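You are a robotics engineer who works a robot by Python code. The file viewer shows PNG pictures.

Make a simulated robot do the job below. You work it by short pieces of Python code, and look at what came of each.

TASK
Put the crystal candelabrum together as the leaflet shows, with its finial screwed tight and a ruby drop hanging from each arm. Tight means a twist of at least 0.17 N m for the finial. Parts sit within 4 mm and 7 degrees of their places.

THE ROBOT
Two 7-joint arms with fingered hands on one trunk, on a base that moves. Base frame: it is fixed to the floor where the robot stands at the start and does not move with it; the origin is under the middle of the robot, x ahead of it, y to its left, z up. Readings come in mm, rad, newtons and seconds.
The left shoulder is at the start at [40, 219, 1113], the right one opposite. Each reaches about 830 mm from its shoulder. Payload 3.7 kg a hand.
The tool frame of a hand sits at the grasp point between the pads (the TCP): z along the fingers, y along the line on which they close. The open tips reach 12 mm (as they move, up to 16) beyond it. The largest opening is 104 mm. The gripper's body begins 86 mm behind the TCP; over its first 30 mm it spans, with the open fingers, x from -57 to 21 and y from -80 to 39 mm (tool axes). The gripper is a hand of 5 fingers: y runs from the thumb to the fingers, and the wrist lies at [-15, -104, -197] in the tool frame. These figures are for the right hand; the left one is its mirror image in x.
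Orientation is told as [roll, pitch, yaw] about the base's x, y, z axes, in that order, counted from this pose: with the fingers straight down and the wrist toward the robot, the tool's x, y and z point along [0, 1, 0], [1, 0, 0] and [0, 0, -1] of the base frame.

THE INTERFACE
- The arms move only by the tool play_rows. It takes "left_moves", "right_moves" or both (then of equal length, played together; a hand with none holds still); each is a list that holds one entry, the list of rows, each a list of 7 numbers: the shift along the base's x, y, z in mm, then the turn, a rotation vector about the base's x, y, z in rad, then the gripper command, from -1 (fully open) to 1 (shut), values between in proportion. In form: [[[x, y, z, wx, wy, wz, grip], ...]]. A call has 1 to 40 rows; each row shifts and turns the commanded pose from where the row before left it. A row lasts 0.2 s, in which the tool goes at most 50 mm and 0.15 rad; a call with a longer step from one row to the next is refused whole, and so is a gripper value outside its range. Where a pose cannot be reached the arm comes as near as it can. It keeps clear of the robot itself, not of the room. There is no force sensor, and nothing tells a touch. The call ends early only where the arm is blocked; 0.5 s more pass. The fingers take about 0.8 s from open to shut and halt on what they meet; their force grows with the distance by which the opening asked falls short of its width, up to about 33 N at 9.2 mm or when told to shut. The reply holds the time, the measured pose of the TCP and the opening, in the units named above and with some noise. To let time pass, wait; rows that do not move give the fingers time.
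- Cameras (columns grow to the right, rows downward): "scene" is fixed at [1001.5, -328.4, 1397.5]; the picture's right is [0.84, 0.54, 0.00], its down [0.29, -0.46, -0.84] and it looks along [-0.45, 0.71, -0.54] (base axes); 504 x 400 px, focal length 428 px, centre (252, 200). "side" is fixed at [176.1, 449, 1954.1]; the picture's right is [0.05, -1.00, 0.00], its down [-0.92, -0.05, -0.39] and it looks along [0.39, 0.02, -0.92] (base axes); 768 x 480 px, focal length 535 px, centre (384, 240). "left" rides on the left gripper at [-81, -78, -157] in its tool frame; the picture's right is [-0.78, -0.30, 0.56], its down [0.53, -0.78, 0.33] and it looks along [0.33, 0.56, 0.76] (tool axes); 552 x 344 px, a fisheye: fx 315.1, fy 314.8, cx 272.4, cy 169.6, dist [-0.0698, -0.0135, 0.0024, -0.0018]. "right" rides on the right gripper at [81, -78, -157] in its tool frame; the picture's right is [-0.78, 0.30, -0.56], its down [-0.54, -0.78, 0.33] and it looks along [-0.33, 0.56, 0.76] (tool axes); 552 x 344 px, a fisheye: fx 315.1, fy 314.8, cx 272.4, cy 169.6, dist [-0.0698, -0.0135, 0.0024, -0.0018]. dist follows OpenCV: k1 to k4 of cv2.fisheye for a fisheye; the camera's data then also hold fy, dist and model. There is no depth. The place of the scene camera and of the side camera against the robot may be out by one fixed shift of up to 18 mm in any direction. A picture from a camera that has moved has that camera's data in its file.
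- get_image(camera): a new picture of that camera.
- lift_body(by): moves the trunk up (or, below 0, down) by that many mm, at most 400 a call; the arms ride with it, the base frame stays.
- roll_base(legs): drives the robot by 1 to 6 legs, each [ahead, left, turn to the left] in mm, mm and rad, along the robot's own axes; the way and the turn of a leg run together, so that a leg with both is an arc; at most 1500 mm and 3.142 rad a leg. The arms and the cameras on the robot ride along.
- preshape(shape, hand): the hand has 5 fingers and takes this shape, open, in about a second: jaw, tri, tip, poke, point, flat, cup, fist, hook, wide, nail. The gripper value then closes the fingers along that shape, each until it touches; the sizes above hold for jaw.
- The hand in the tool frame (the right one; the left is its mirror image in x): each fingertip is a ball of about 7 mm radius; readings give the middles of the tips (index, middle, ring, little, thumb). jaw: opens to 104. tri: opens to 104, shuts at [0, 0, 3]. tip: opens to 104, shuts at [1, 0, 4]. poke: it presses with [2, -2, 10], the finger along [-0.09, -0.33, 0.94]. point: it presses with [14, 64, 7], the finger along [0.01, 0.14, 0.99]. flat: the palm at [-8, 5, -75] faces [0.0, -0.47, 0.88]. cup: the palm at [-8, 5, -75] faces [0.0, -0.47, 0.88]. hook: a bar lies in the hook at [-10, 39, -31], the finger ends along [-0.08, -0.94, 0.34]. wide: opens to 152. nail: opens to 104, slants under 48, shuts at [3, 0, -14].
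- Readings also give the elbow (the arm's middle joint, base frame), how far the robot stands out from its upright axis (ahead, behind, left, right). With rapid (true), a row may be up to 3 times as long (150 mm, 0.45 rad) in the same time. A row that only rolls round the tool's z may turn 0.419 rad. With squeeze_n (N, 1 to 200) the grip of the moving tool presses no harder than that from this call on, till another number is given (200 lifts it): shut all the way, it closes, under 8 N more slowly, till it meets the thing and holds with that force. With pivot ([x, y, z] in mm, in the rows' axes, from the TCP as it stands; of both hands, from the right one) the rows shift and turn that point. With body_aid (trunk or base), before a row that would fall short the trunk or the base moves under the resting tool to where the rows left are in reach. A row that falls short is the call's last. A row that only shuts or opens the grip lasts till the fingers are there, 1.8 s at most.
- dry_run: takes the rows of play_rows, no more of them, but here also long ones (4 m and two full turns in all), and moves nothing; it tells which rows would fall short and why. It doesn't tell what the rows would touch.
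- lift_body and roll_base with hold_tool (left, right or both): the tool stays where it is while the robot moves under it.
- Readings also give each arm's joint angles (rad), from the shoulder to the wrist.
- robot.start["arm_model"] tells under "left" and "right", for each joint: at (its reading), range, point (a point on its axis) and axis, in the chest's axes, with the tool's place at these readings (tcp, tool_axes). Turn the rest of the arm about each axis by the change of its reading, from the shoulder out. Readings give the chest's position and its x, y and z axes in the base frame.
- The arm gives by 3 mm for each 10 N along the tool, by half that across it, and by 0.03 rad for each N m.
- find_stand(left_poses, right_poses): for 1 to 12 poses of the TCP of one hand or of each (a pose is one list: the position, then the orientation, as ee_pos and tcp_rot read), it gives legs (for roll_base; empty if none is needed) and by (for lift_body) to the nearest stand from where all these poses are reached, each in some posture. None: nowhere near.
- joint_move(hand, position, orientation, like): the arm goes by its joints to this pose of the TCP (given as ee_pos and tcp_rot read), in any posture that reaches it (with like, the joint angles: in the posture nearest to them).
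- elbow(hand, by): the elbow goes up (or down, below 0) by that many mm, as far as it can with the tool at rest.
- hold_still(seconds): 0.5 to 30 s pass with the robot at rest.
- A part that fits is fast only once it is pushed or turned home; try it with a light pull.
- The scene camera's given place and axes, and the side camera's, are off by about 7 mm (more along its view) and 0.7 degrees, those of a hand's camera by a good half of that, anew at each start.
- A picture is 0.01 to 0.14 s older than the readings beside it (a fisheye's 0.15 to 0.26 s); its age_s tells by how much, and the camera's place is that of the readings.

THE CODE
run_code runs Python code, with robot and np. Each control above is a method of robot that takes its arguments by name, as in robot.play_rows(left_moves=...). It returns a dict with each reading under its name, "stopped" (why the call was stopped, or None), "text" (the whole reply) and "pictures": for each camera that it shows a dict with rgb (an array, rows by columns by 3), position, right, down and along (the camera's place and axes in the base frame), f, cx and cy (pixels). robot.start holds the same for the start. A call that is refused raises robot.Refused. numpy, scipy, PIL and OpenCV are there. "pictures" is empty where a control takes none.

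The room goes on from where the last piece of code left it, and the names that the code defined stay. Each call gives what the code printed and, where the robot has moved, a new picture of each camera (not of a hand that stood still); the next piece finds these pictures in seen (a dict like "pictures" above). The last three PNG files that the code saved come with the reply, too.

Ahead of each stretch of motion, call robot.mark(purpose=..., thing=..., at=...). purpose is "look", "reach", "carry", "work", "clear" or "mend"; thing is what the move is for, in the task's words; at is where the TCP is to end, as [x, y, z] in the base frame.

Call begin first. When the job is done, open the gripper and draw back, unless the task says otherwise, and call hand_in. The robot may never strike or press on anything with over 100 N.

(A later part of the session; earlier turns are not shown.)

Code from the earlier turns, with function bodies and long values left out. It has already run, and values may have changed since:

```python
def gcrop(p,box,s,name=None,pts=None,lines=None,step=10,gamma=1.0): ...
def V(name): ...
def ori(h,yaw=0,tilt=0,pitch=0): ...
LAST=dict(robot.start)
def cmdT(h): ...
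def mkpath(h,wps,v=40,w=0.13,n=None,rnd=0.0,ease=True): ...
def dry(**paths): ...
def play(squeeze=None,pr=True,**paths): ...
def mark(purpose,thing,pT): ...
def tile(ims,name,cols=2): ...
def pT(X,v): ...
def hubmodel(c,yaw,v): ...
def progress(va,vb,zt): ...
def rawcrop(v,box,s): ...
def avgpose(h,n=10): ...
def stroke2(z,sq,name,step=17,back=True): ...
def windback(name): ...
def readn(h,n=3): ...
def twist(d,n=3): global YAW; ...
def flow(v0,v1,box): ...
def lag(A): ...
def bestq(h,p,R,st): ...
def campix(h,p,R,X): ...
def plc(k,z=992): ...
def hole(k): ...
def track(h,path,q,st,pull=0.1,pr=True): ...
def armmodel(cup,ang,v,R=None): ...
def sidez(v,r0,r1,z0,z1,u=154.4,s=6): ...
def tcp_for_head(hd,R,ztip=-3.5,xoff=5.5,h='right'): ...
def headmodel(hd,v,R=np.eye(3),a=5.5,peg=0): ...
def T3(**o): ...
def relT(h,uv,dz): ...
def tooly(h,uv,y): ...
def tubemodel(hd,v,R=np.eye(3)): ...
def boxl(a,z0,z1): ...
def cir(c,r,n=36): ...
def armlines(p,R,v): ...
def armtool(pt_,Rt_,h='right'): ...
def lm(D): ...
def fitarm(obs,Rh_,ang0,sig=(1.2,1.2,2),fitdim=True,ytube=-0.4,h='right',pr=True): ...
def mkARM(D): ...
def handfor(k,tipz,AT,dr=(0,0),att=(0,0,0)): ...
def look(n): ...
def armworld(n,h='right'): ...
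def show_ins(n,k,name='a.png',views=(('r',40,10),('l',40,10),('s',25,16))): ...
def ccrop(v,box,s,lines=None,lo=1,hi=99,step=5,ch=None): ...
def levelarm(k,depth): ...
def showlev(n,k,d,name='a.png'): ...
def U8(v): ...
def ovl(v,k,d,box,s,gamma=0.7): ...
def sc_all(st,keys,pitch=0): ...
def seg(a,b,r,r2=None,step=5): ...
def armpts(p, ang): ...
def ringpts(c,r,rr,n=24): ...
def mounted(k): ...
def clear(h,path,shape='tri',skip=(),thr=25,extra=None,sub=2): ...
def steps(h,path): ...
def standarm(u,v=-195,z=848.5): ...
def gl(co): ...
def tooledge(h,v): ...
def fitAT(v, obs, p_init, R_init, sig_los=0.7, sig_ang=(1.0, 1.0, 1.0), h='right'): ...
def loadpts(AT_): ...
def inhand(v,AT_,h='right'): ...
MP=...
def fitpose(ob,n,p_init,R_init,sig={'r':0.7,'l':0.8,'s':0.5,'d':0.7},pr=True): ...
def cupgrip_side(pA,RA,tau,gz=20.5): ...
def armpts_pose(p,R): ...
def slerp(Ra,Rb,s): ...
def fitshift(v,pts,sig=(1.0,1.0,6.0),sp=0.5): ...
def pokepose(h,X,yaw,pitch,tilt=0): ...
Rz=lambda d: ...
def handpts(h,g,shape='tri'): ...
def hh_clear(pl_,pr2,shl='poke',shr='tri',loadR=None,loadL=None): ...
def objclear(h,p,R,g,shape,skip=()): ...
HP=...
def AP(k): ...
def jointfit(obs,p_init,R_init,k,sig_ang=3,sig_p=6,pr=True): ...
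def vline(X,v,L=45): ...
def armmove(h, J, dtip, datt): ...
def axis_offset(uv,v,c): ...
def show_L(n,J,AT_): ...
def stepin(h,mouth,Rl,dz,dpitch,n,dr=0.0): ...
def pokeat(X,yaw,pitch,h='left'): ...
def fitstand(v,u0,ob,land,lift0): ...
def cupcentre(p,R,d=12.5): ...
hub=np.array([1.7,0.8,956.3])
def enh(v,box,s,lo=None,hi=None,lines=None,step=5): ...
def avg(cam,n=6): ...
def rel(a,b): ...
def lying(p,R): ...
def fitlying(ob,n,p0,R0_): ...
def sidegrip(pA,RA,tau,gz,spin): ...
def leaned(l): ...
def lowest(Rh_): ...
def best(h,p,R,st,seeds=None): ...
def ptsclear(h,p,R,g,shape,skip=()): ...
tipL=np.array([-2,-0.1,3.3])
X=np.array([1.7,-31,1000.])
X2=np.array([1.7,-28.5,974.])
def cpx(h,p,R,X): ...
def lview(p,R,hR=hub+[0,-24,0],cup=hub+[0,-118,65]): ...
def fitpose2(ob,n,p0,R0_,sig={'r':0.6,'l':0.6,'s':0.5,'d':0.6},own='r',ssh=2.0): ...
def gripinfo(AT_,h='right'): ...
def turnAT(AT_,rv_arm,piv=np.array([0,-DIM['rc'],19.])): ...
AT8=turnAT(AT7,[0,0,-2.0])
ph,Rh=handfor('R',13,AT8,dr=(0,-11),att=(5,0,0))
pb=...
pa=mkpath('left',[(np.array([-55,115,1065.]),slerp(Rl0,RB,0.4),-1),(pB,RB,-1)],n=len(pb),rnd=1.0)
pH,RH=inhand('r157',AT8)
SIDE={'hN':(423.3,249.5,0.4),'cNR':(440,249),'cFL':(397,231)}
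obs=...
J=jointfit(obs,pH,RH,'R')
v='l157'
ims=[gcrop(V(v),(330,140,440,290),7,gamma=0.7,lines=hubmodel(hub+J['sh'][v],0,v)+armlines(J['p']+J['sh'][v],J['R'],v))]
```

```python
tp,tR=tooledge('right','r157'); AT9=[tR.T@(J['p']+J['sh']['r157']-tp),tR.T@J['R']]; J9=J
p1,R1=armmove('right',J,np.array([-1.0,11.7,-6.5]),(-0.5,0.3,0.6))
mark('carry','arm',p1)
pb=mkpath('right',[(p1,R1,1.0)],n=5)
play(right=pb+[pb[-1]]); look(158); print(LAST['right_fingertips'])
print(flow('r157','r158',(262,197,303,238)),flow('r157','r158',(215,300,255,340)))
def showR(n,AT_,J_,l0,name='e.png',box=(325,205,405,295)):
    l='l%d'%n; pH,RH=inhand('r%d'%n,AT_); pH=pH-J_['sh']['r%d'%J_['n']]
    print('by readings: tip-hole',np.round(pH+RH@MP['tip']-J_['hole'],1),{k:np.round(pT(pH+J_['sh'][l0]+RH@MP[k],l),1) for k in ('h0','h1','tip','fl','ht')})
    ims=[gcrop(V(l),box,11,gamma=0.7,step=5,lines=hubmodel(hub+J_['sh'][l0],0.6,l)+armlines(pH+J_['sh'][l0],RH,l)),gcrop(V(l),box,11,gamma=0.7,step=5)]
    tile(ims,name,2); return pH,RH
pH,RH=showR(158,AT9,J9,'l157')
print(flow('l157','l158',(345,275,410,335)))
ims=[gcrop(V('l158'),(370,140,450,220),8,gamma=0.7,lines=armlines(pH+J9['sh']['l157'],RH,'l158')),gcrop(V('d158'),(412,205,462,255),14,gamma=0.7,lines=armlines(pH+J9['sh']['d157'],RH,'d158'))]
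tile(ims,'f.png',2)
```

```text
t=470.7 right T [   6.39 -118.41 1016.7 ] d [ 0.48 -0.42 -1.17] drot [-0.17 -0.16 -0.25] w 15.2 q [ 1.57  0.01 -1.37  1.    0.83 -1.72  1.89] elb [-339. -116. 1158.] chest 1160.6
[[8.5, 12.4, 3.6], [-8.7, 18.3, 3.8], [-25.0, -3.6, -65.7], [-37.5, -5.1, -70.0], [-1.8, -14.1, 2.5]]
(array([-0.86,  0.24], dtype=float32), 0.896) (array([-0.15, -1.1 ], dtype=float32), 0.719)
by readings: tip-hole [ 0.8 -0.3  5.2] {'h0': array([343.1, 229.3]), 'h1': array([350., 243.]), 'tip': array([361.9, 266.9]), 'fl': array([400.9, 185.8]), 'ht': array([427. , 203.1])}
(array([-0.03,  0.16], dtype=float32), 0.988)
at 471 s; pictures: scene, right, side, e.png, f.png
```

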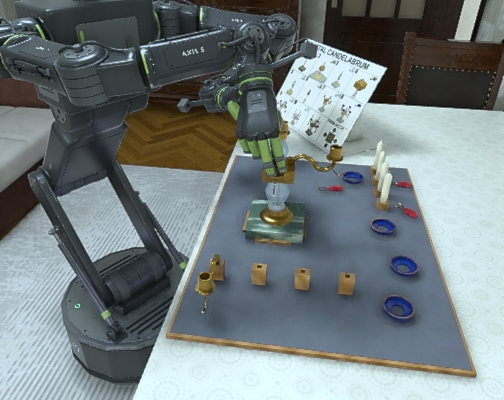

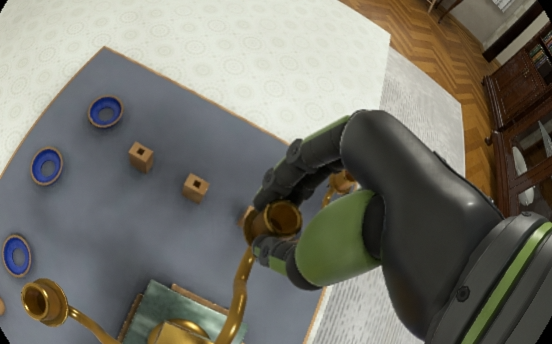

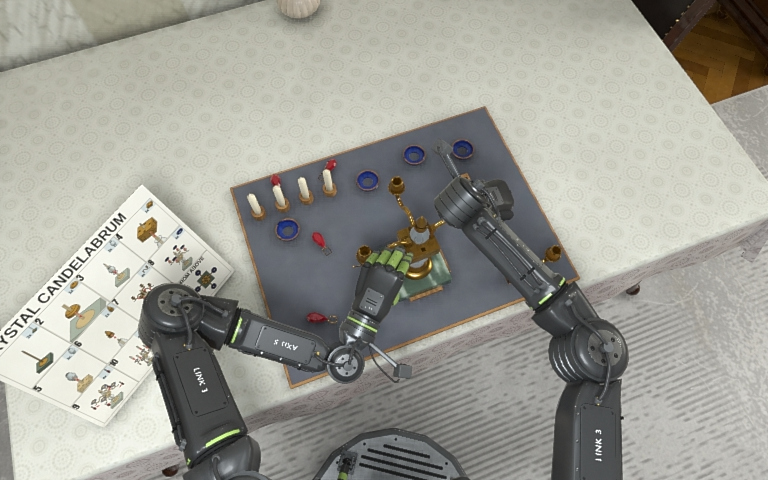

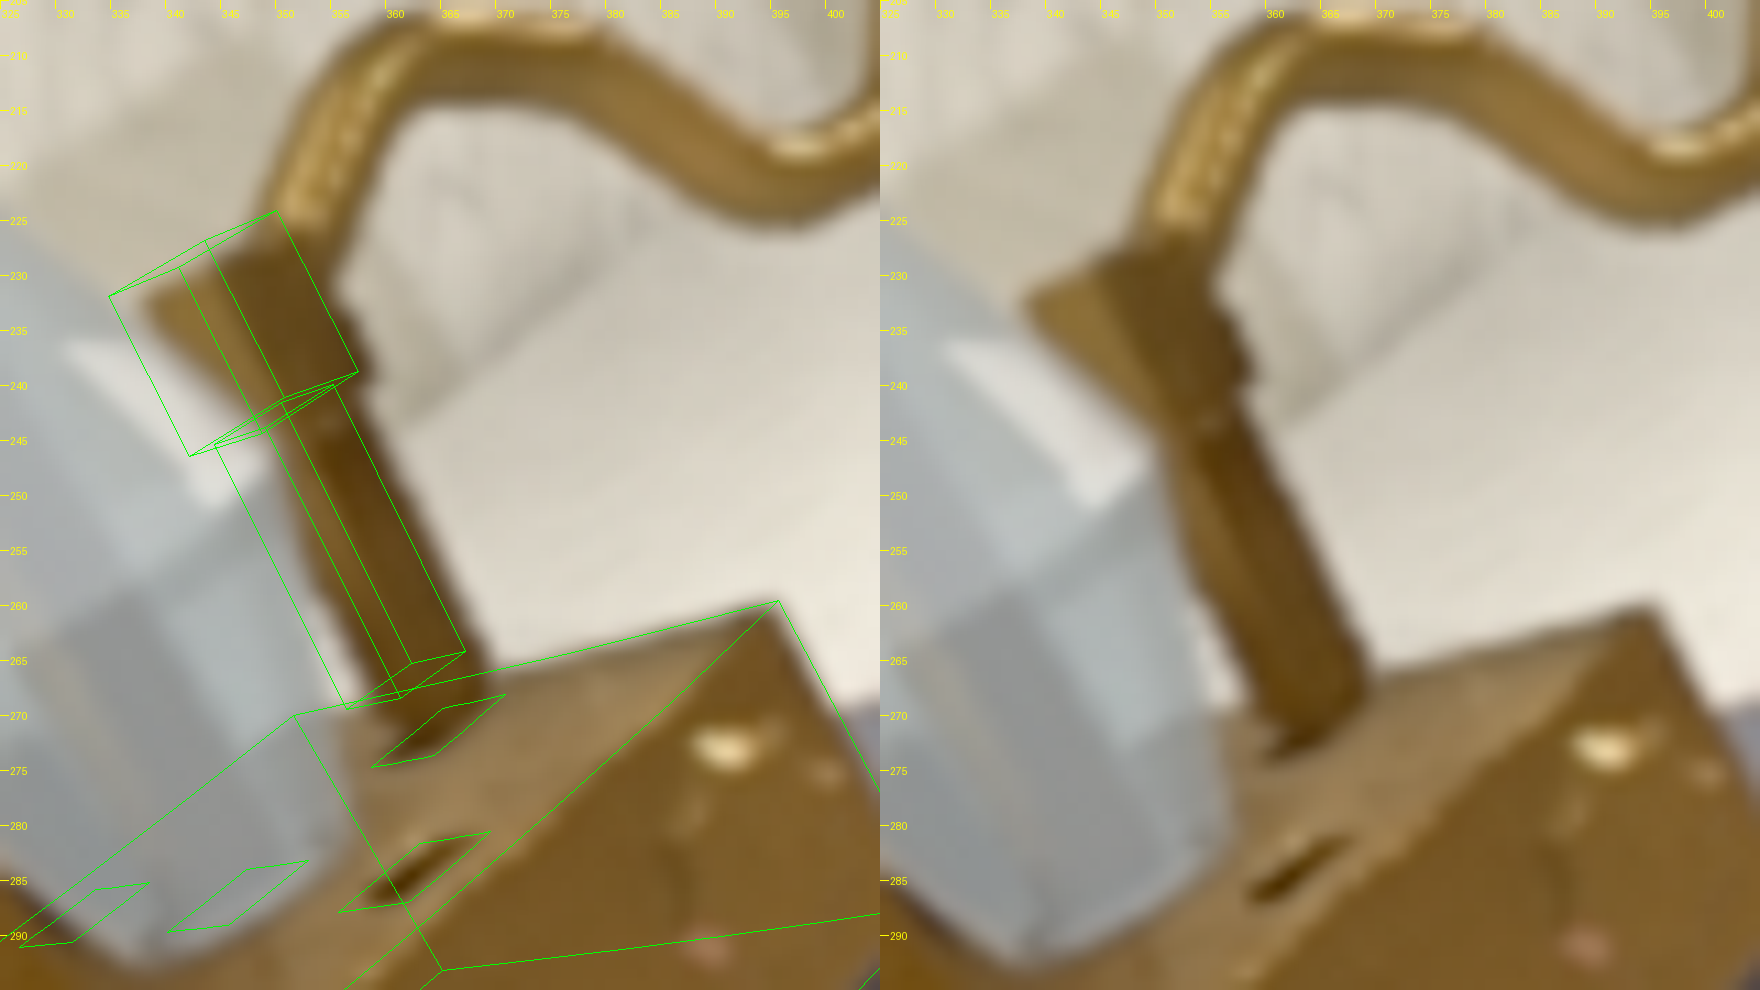

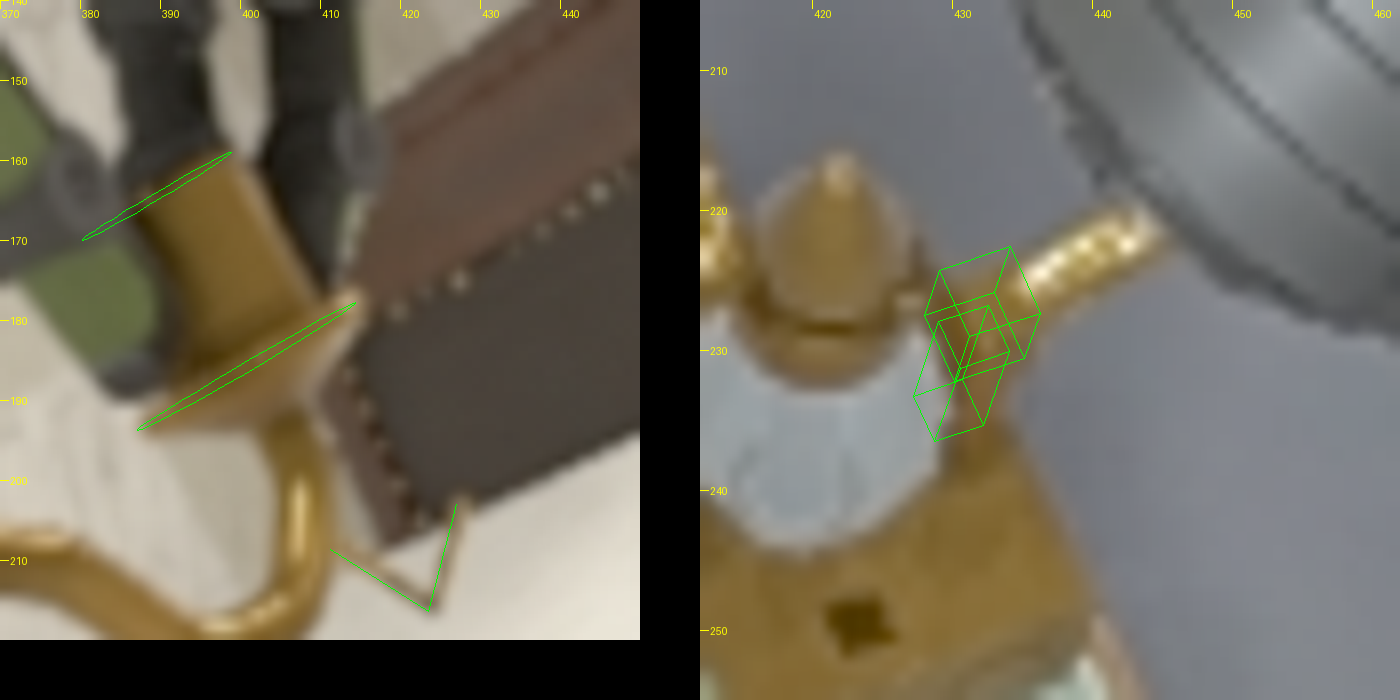

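```python
RA_=ori('left',-33,-33,60); pA_=np.array([-33,-27,1022.])-RA_@tipL
l0,Rl0=cmdT('left'); pr_,Rr_=cmdT('right')
pa=mkpath('left',[(np.array([-56,5,1025.]),slerp(Rl0,RA_,0.55),-1),(pA_,RA_,-1)],v=16,w=0.1,rnd=1.0)
clear('left',pa,'poke',thr=45); hc=hh_clear(pa,[(pr_,Rr_,0.7)]*len(pa),loadR=loadpts(AT9)); t_=dry(left=pa).split('\n')[0]; print(hc,t_,steps('left',pa))
if t_.startswith('every') and hc[0]>15:
    mark('reach','arm',pA_)
    play(left=pa+[pa[-1]]); look(159)
    print(flow('r158','r159',(262,197,303,238)),flow('r158','r159',(215,300,255,340)),flow('r158','r159',(130,280,200,340)))
    J9['sh']['l0']=np.zeros(3)
    pH,RH=showR(159,AT9,J9,'l0',box=(290,215,390,325))
    gcrop(V('l159'),(340,90,440,200),8,'f.png',gamma=0.7,lines=armlines(pH,RH,'l159'))
```

```text
left 11 rows; close: {'finial': (23.8, 'index', 10), 'crystal': (27.5, 'index', 10)}
(28.0, 'index', 'load', 10) every row is in reach (9.0, 0.091)
t=474.3 left T [ -36.19  -25.23 1023.2 ] d [-0.36  0.08 -0.82] drot [-0.    0.15 -0.17] w 0.0 q [ 1.12  0.12 -1.53  1.68 -0.67 -2.    1.16] elb [-117.  266. 1012.] chest 1155.9
(array([ 0.18, -0.08], dtype=float32), 0.948) (array([-0.4 ,  0.02], dtype=float32), 0.613) (array([-0.71, -0.  ], dtype=float32), 0.843)
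by readings: tip-hole [-0.7 -1.1  3.8] {'h0': array([321.8, 239. ]), 'h1': array([334.8, 253. ]), 'tip': array([357.2, 276.9]), 'fl': array([409.1, 139.9]), 'ht': array([464.3, 147.2])}
at 474 s; pictures: scene, left, side, f.png
```

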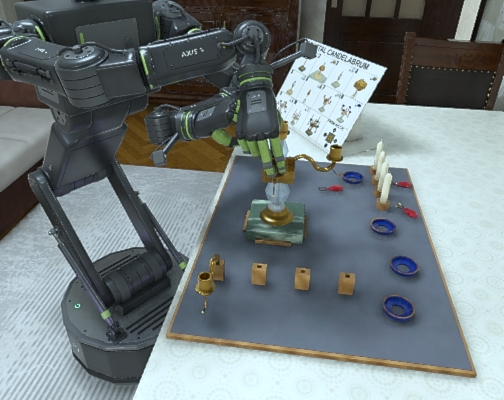

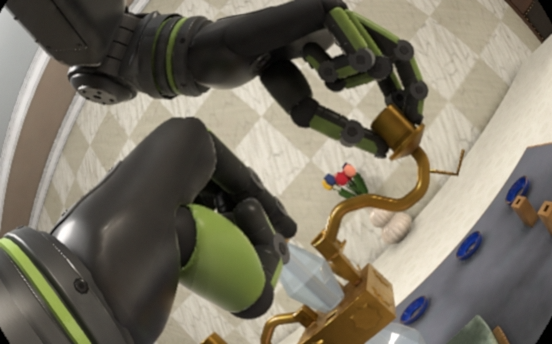

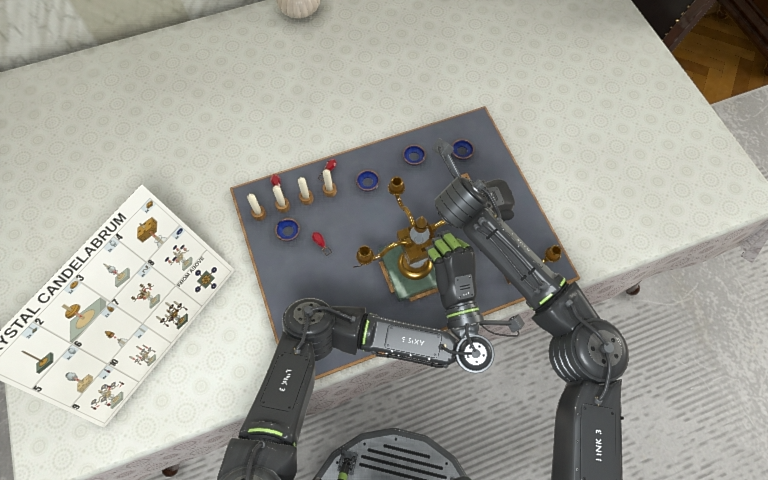

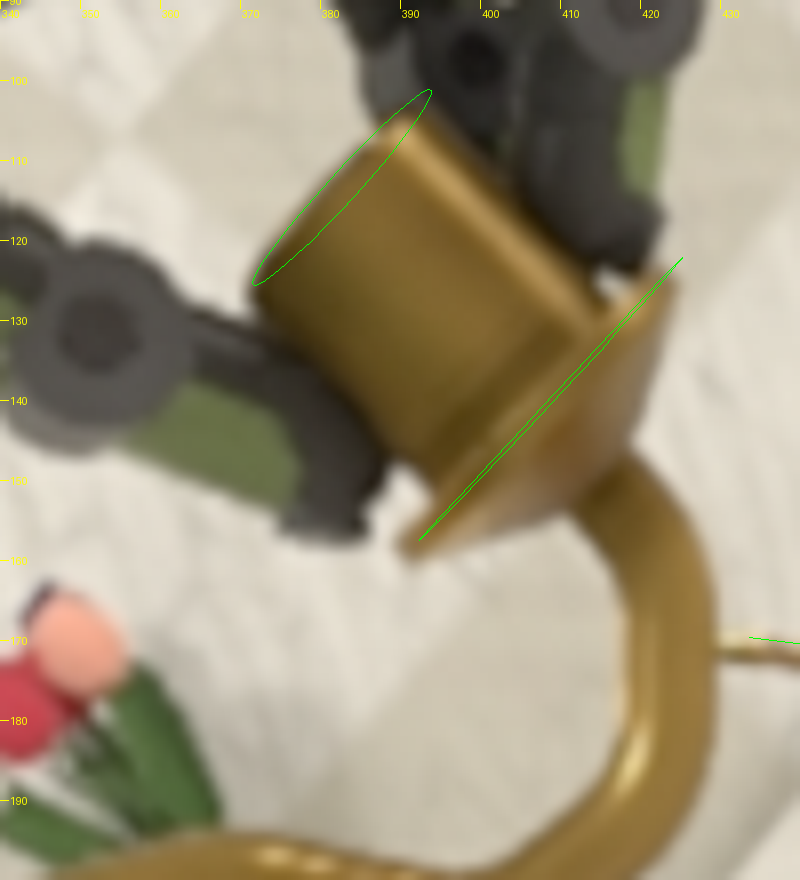

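View /workdir/runs/start0/e.png

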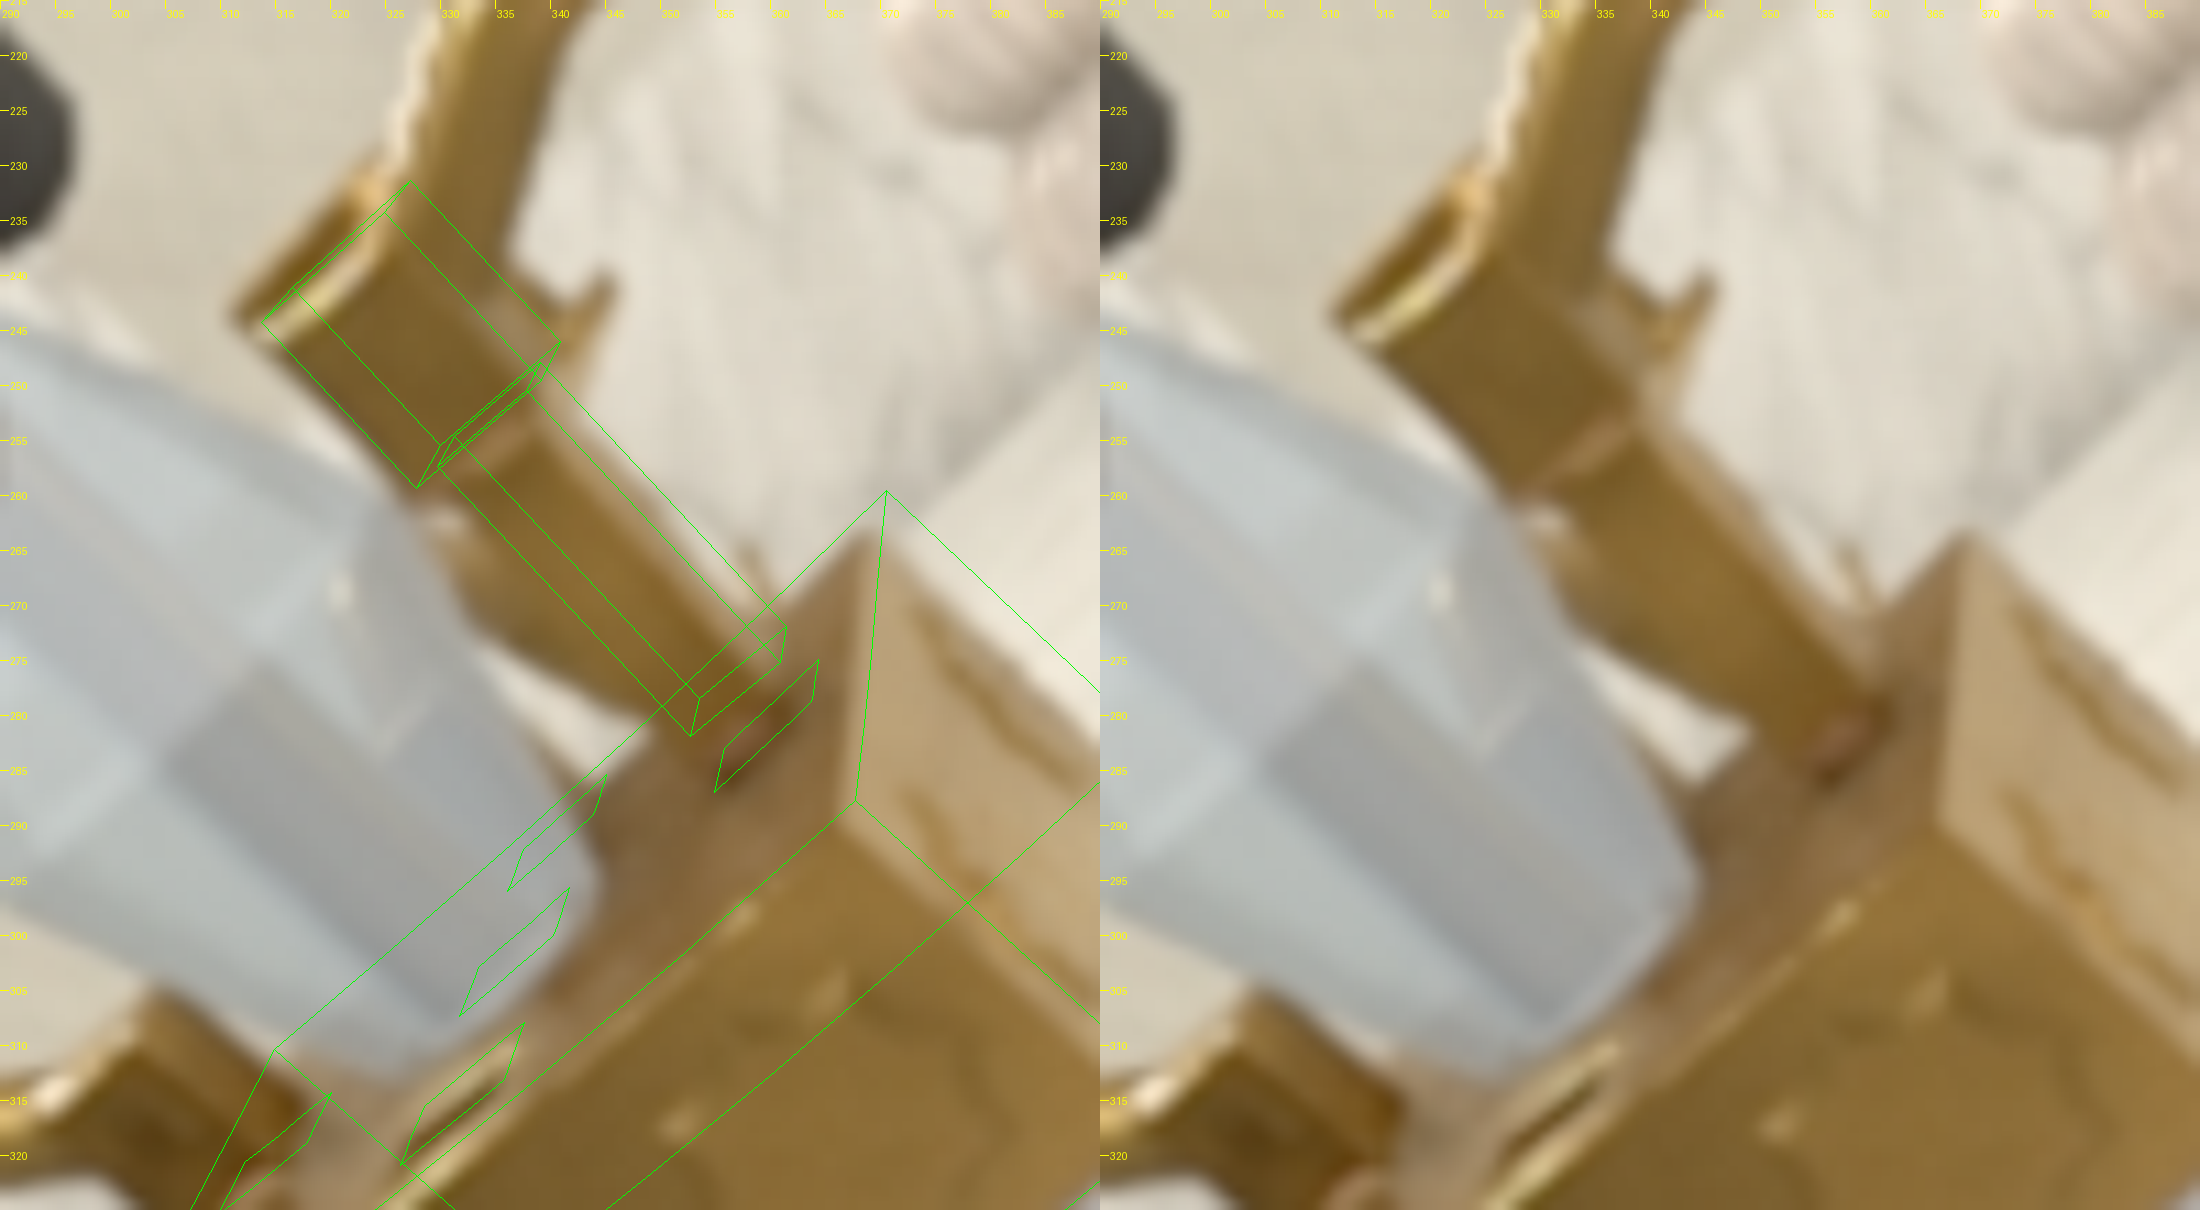

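```python
MP['nb']=np.array([-5.25,0,-15.3]); MP['nt']=np.array([-5.25,0,-1.2]); MP['pe--']=np.array([-3.6,-3.6,-39.5]); MP['pm--']=np.array([-3.6,-3.6,-18])
obs={'l158':{'h0':(345.3,228.7,0.6),'tip':(363.7,267.2,0.5),'fl':(401,185.8,0.6),'ht':(427.7,202.8,0.8),'hb':(423.8,216.3,1.0),
             'hR':(365,271.85,0.4),'hN':(363,284.15,0.4),'cNR':(395.3,260,0.9),'cNL':(340.7,308.8,1.2),'cFL':(300.3,308.9,0.9),'bNL':(357.8,337.5,1.5),'bNR':(409.5,287.2,1.2)},
     'l159':{'nb':(332.7,255.6,0.6),'nt':(319.6,242.3,0.8),'pe--':(359.0,276.2,0.7),'pm--':(339.5,255,0.9),'fl':(407,141.5,0.6),'cup':(381.8,114.3,0.8),'hN':(331.3,316.2,0.4),'hR':(358.7,282.6,0.7),'cNR':(366,290,1.3),'cFR':(368.7,263.3,1.3)},
     'd158':dict(SIDE,h0=(432.9,226.3,0.7)),
     'r158':{'cup':(284.1,218.4,1.0)}}
Jb=jointfit(obs,pH,RH,'R')
print(dry(left=mkpath('left',[(X-RA_@tipL,RA_,-1),(X2-RA_@tipL,RA_,-1)],v=15)))
```

```text
res [-0.3  0.9  0.2 -0.7  1.   0.  -0.6  0.3  0.1  0.1 -0.3 -0.6 -0.2  0.4  0.7 -0.5 -0.9  0.2 -0.2 -0.2 -0.   0.7  0.9 -0.   0.1  0.8 -0.2 -0.4 -0.2 -0.9 -0.3 -0.1  0.5 -0.5 -0.8  0.9 -0.2  0.2  0.2  0.4  0.7 -0.2  0.7
 -1.3 -0.3  0.5  0.9 -1.3 -0.4  0.1  0.2  0.3 -0.1 -0.1]
hub yaw 0.94 cam shifts {'l158': array([ 0.9, -0.9, -0.1]), 'l159': array([-0.2,  1.5, -0.6]), 'd158': array([ 0.1,  1.1, -0.3]), 'r158': array([-0.8,  0.5, -0. ])}
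tip-hole [-0.13 -1.45  4.37] att (cup down+, roll, yaw) [ 3.55 -1.05  0.17] sd [0.66 0.31 0.3  0.2  0.97 0.5 ]
every row is in reach
left fingertips at the last pose, as now bent (base frame): [[633.0, 382.0, 974.0], [587.0, 371.0, 994.0], [574.0, 382.0, 999.0], [563.0, 390.0, 1003.0], [598.0, 360.0, 988.0]]
at 474 s; pictures: scene, side
```

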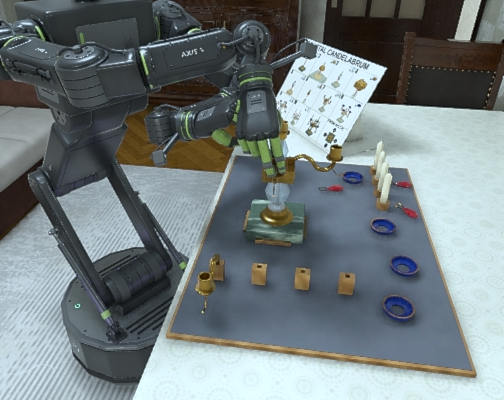

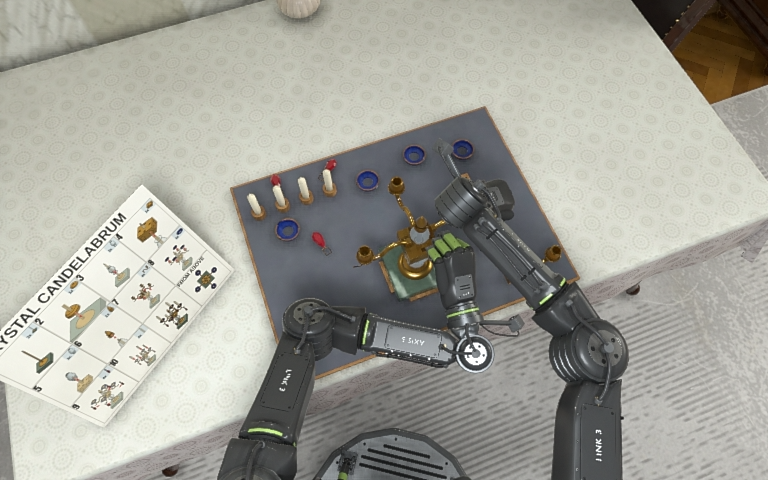

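```python
Jb['n']=158
pb=[]
for d,s in [((0.05,0.7,-0.5),0.5),((0.1,1.1,-1.6),1),((0.1,1.25,-3.4),1),((0.1,1.4,-5.2),1),((0.1,1.45,-6.0),1)]:
    pb.append(armmove('right',Jb,np.array(d),np.array([0.3,0.5,0])*s)+(1.0,))
mark('work','arm into the hub',pb[-1][0])
play(right=pb+[pb[-1]]); look(160); print(LAST['right_fingertips'])
def chk(a,b):
    print('own cup',flow('r%d'%a,'r%d'%b,(262,197,303,238)),'tube',flow('r%d'%a,'r%d'%b,(215,300,255,340)))
    print('left: head',flow('l%d'%a,'l%d'%b,(310,225,342,258)),'cup',flow('l%d'%a,'l%d'%b,(372,105,425,165)),'hub',flow('l%d'%a,'l%d'%b,(335,295,400,340)))
chk(159,160)
X0=hub+[0,-24,30]; print([np.round(np.array(pT(X0+d,'l160'))-np.array(pT(X0,'l160')),2) for d in np.eye(3)])
box=(300,215,380,305)
tile([gcrop(V(v),box,11,gamma=0.7,step=5) for v in ('l159','l160')],'a.png',2)
```

```text
t=475.6 right T [   5.49 -118.21 1011.1 ] d [-1.02 -1.39 -0.25] drot [-0.31 -0.26 -0.23] w 15.3 q [ 1.57  0.01 -1.37  0.99  0.83 -1.72  1.89] elb [-337. -114. 1152.] chest 1155.9
[[8.5, 12.4, 3.6], [-8.7, 18.3, 3.8], [-25.0, -3.6, -65.7], [-37.5, -5.1, -70.0], [-1.8, -14.1, 2.5]]
own cup (array([ 0.06, -0.09], dtype=float32), 0.978) tube (array([-0.19, -1.01], dtype=float32), 0.95)
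left: head (array([1.19, 0.5 ], dtype=float32), 0.585) cup (array([6.55, 8.01], dtype=float32), 0.979) hub (array([ 0.79, -0.1 ], dtype=float32), 0.993)
[array([ 0.21, -0.34]), array([-0.94,  0.93]), array([-0.98, -0.92])]
at 476 s; pictures: scene, right, side, a.png
```

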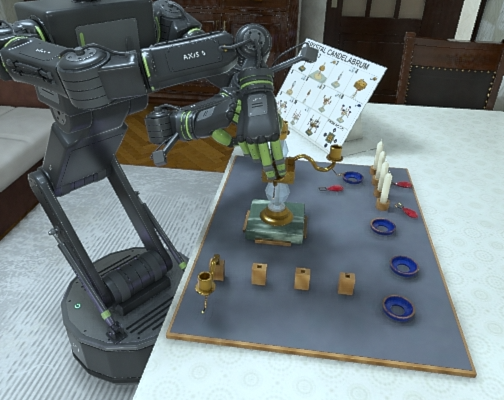

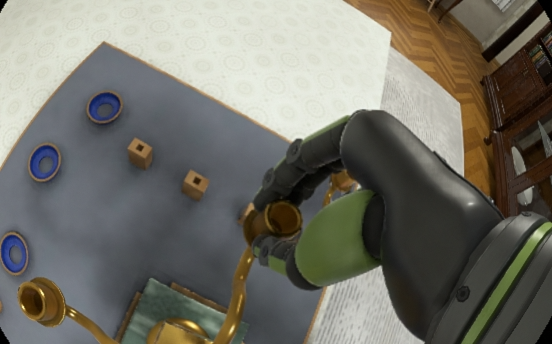

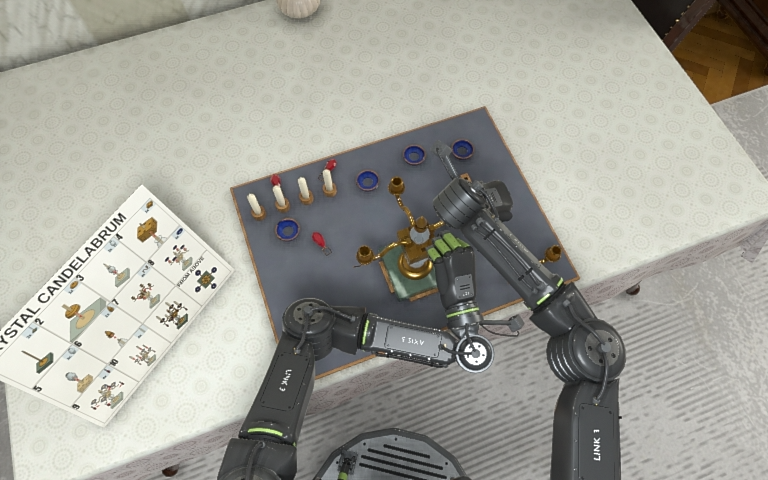

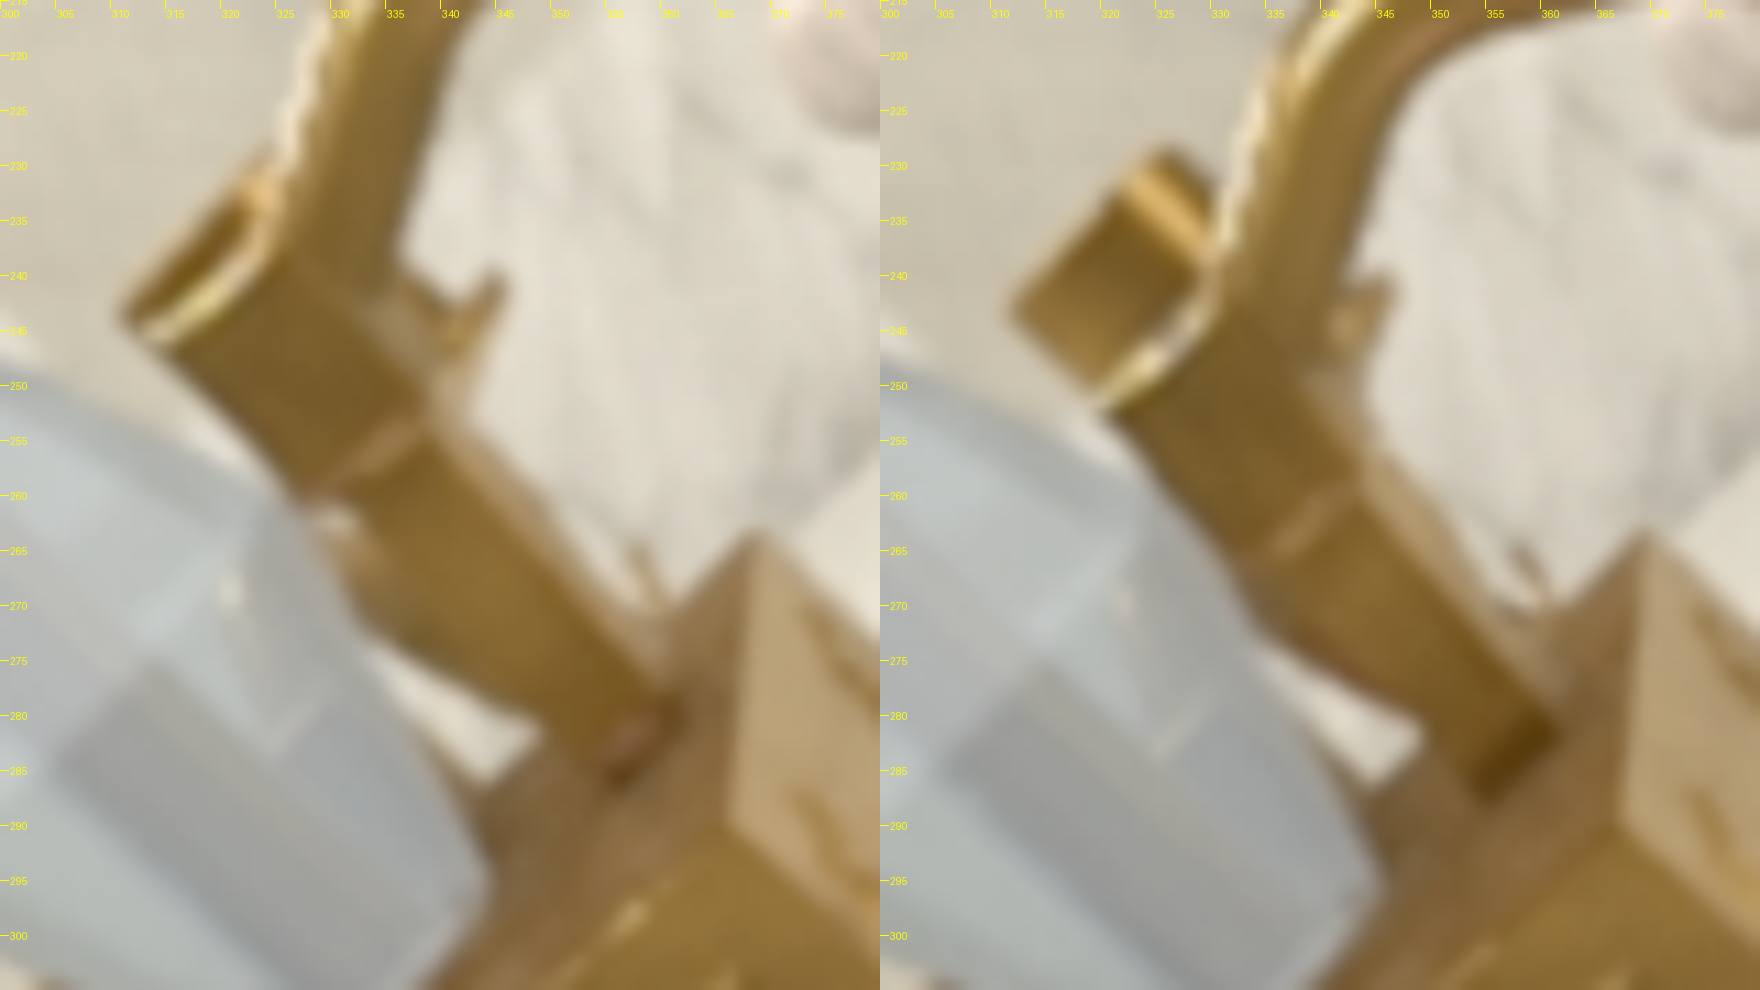

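```python
p0_,Rn=cmdT('right')
pb=[(p0_+np.array([0.05,0.085,-1])*s,Rn,1.0) for s in (0.8,2.2,3.5,4.0,4.0)]
mark('work','arm into the hub',pb[-1][0])
play(right=pb); look(161); print(LAST['right_fingertips'])
chk(160,161)
tile([gcrop(V(v),box,11,gamma=0.7,step=5) for v in ('l160','l161')],'b.png',2)
```

```text
t=476.7 right T [   5.32 -119.79 1008.4 ] d [-1.39 -3.3   1.05] drot [-0.31 -0.26 -0.23] w 15.3 q [ 1.57  0.01 -1.37  0.99  0.83 -1.71  1.89] elb [-336. -115. 1151.] chest 1155.9
[[8.5, 12.4, 3.6], [-8.7, 18.3, 3.8], [-25.0, -3.6, -65.7], [-37.5, -5.1, -70.0], [-1.8, -14.1, 2.5]]
own cup (array([ 0.5 , -0.66], dtype=float32), 0.873) tube (array([-0.1 ,  0.46], dtype=float32), 0.961)
left: head (array([0.86, 0.78], dtype=float32), 0.962) cup (array([3.67, 2.55], dtype=float32), 0.991) hub (array([-0.36,  0.31], dtype=float32), 0.976)
at 477 s; pictures: scene, right, side, b.png
```

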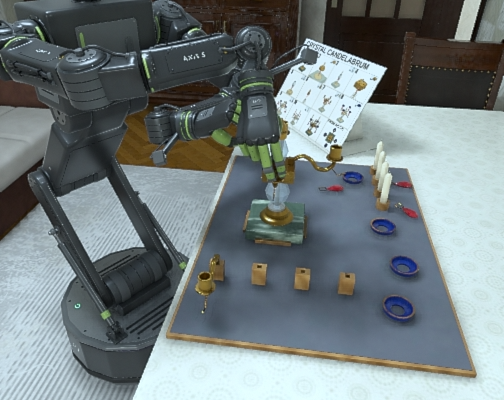

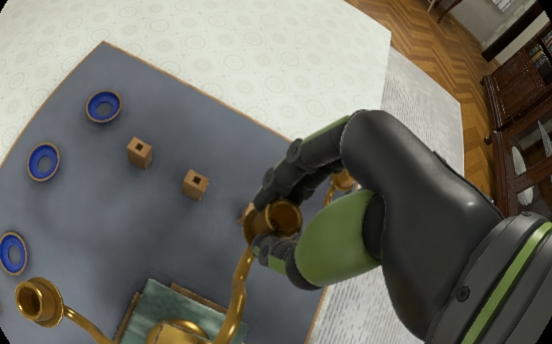

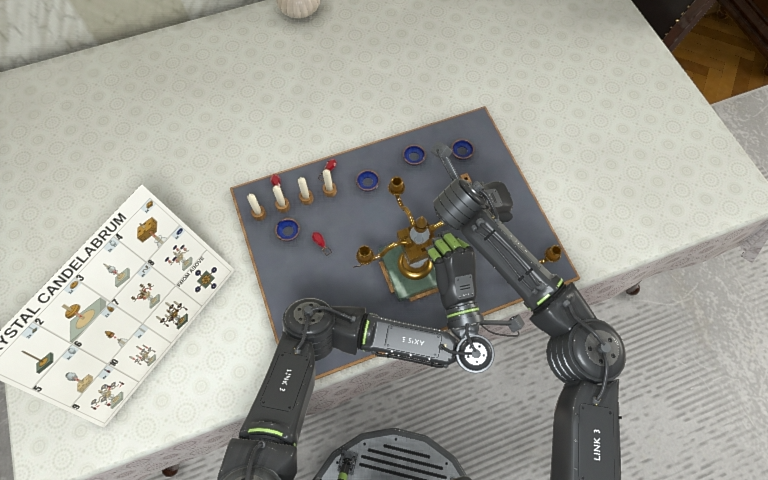

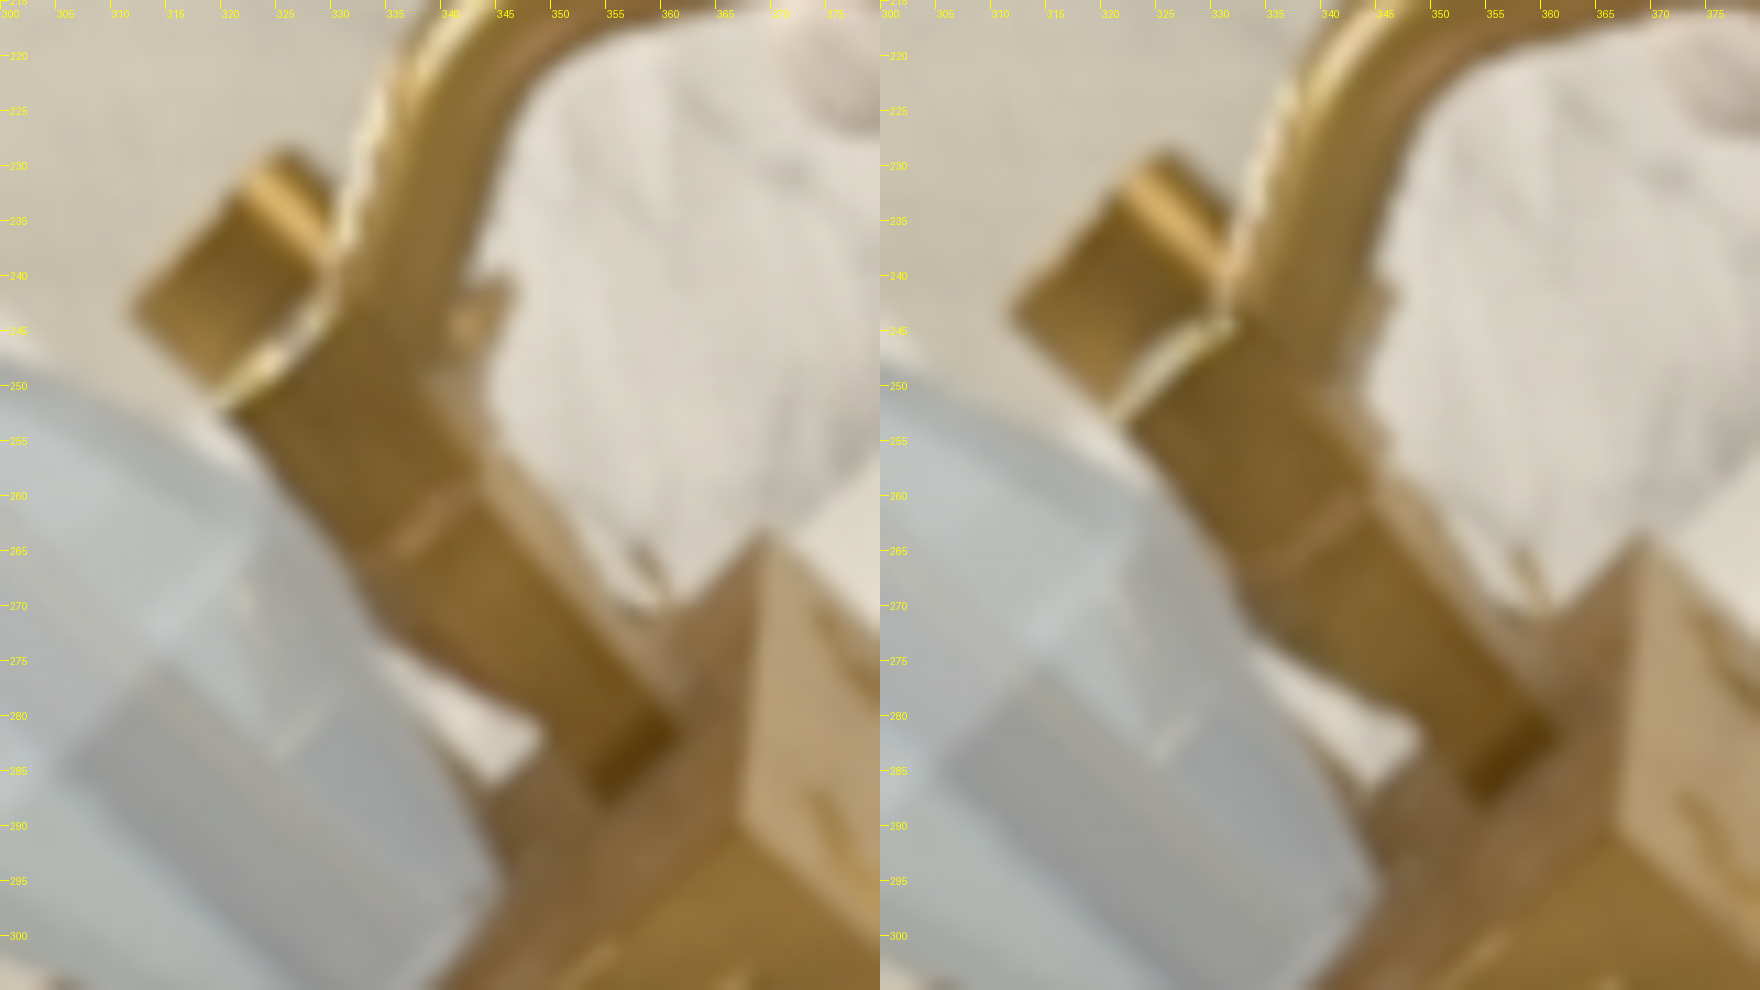

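```python
shl=Jb['sh']['l159']
tpl,tRl=tooledge('left','l161'); c0=tpl+tRl@np.array(LAST['left_fingertips'][0]); l0,Rl0=cmdT('left')
Xh=hub+[0.0,-28.3,0]+shl; Xh[2]=1000.5+shl[2]
print(np.round(c0,1),np.round(Xh,1),LAST['left_fingertips'][0])
pa=mkpath('left',[(l0+(Xh+[-7,-1,11]-c0),Rl0,-1),(l0+(Xh+[0,0,4.5]-c0),Rl0,-1)],v=11,rnd=0.6)
p0_,Rn=cmdT('right'); pb=[(p0_+np.array([0,-0.4,1.0])*min(1,(i+1)/2),Rn,1.0) for i in range(len(pa))]
clear('left',pa,'poke',thr=20); print(hh_clear(pa,[(p,R,0.7) for p,R,g in pb]),dry(left=pa,right=pb).split('\n')[0])
mark('reach','arm',pa[-1][0])
play(left=pa+[pa[-1]],right=pb+[pb[-1]]); look(162); print(LAST['right_fingertips'])
tpl,tRl=tooledge('left','l162'); c0=tpl+tRl@np.array(LAST['left_fingertips'][0]); print(np.round(c0-shl-hub,1))
ims=[gcrop(V('l162'),(265,185,365,295),8,gamma=0.7,step=5,pts=[pT(c0,'l162')]),gcrop(V('d162'),(412,205,462,255),17,gamma=0.7,pts=[pT(c0-shl+Jb['sh']['d158'],'d162'),pT(hub+[0,-28,37]+Jb['sh']['d158'],'d162')])]
tile(ims,'a.png',2)
```

```text
[ -33.3  -25.6 1020.3] [  1.5 -26.  999.9] [-2.0, 0.9, 3.2]
left 6 rows; close: {'finial': (10.5, 'folded', 6), 'crystal': (10.3, 'index', 6)}
(27.3, 'index', 'palm', 3) every row is in reach
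t=478.8 left T [  -0.42  -25.65 1008.5 ] d [0.6  0.03 0.45] drot [-0.    0.15 -0.17] w 0.0 q [ 1.02  0.15 -1.41  1.61 -0.76 -1.84  1.16] elb [-119.  285.  988.] chest 1156.3
t=478.8 right T [   6.22 -118.77 1007.6 ] d [-0.49 -1.89 -0.75] drot [-0.32 -0.15 -0.28] w 15.3 q [ 1.57  0.   -1.37  0.99  0.83 -1.71  1.89] elb [-336. -115. 1151.] chest 1156.3
[[8.5, 12.4, 3.6], [-8.7, 18.3, 3.8], [-25.0, -3.6, -65.7], [-37.5, -5.1, -70.0], [-1.8, -14.1, 2.5]]
[  1.3 -29.5  51.6]
at 479 s; pictures: scene, left, side, a.png
```

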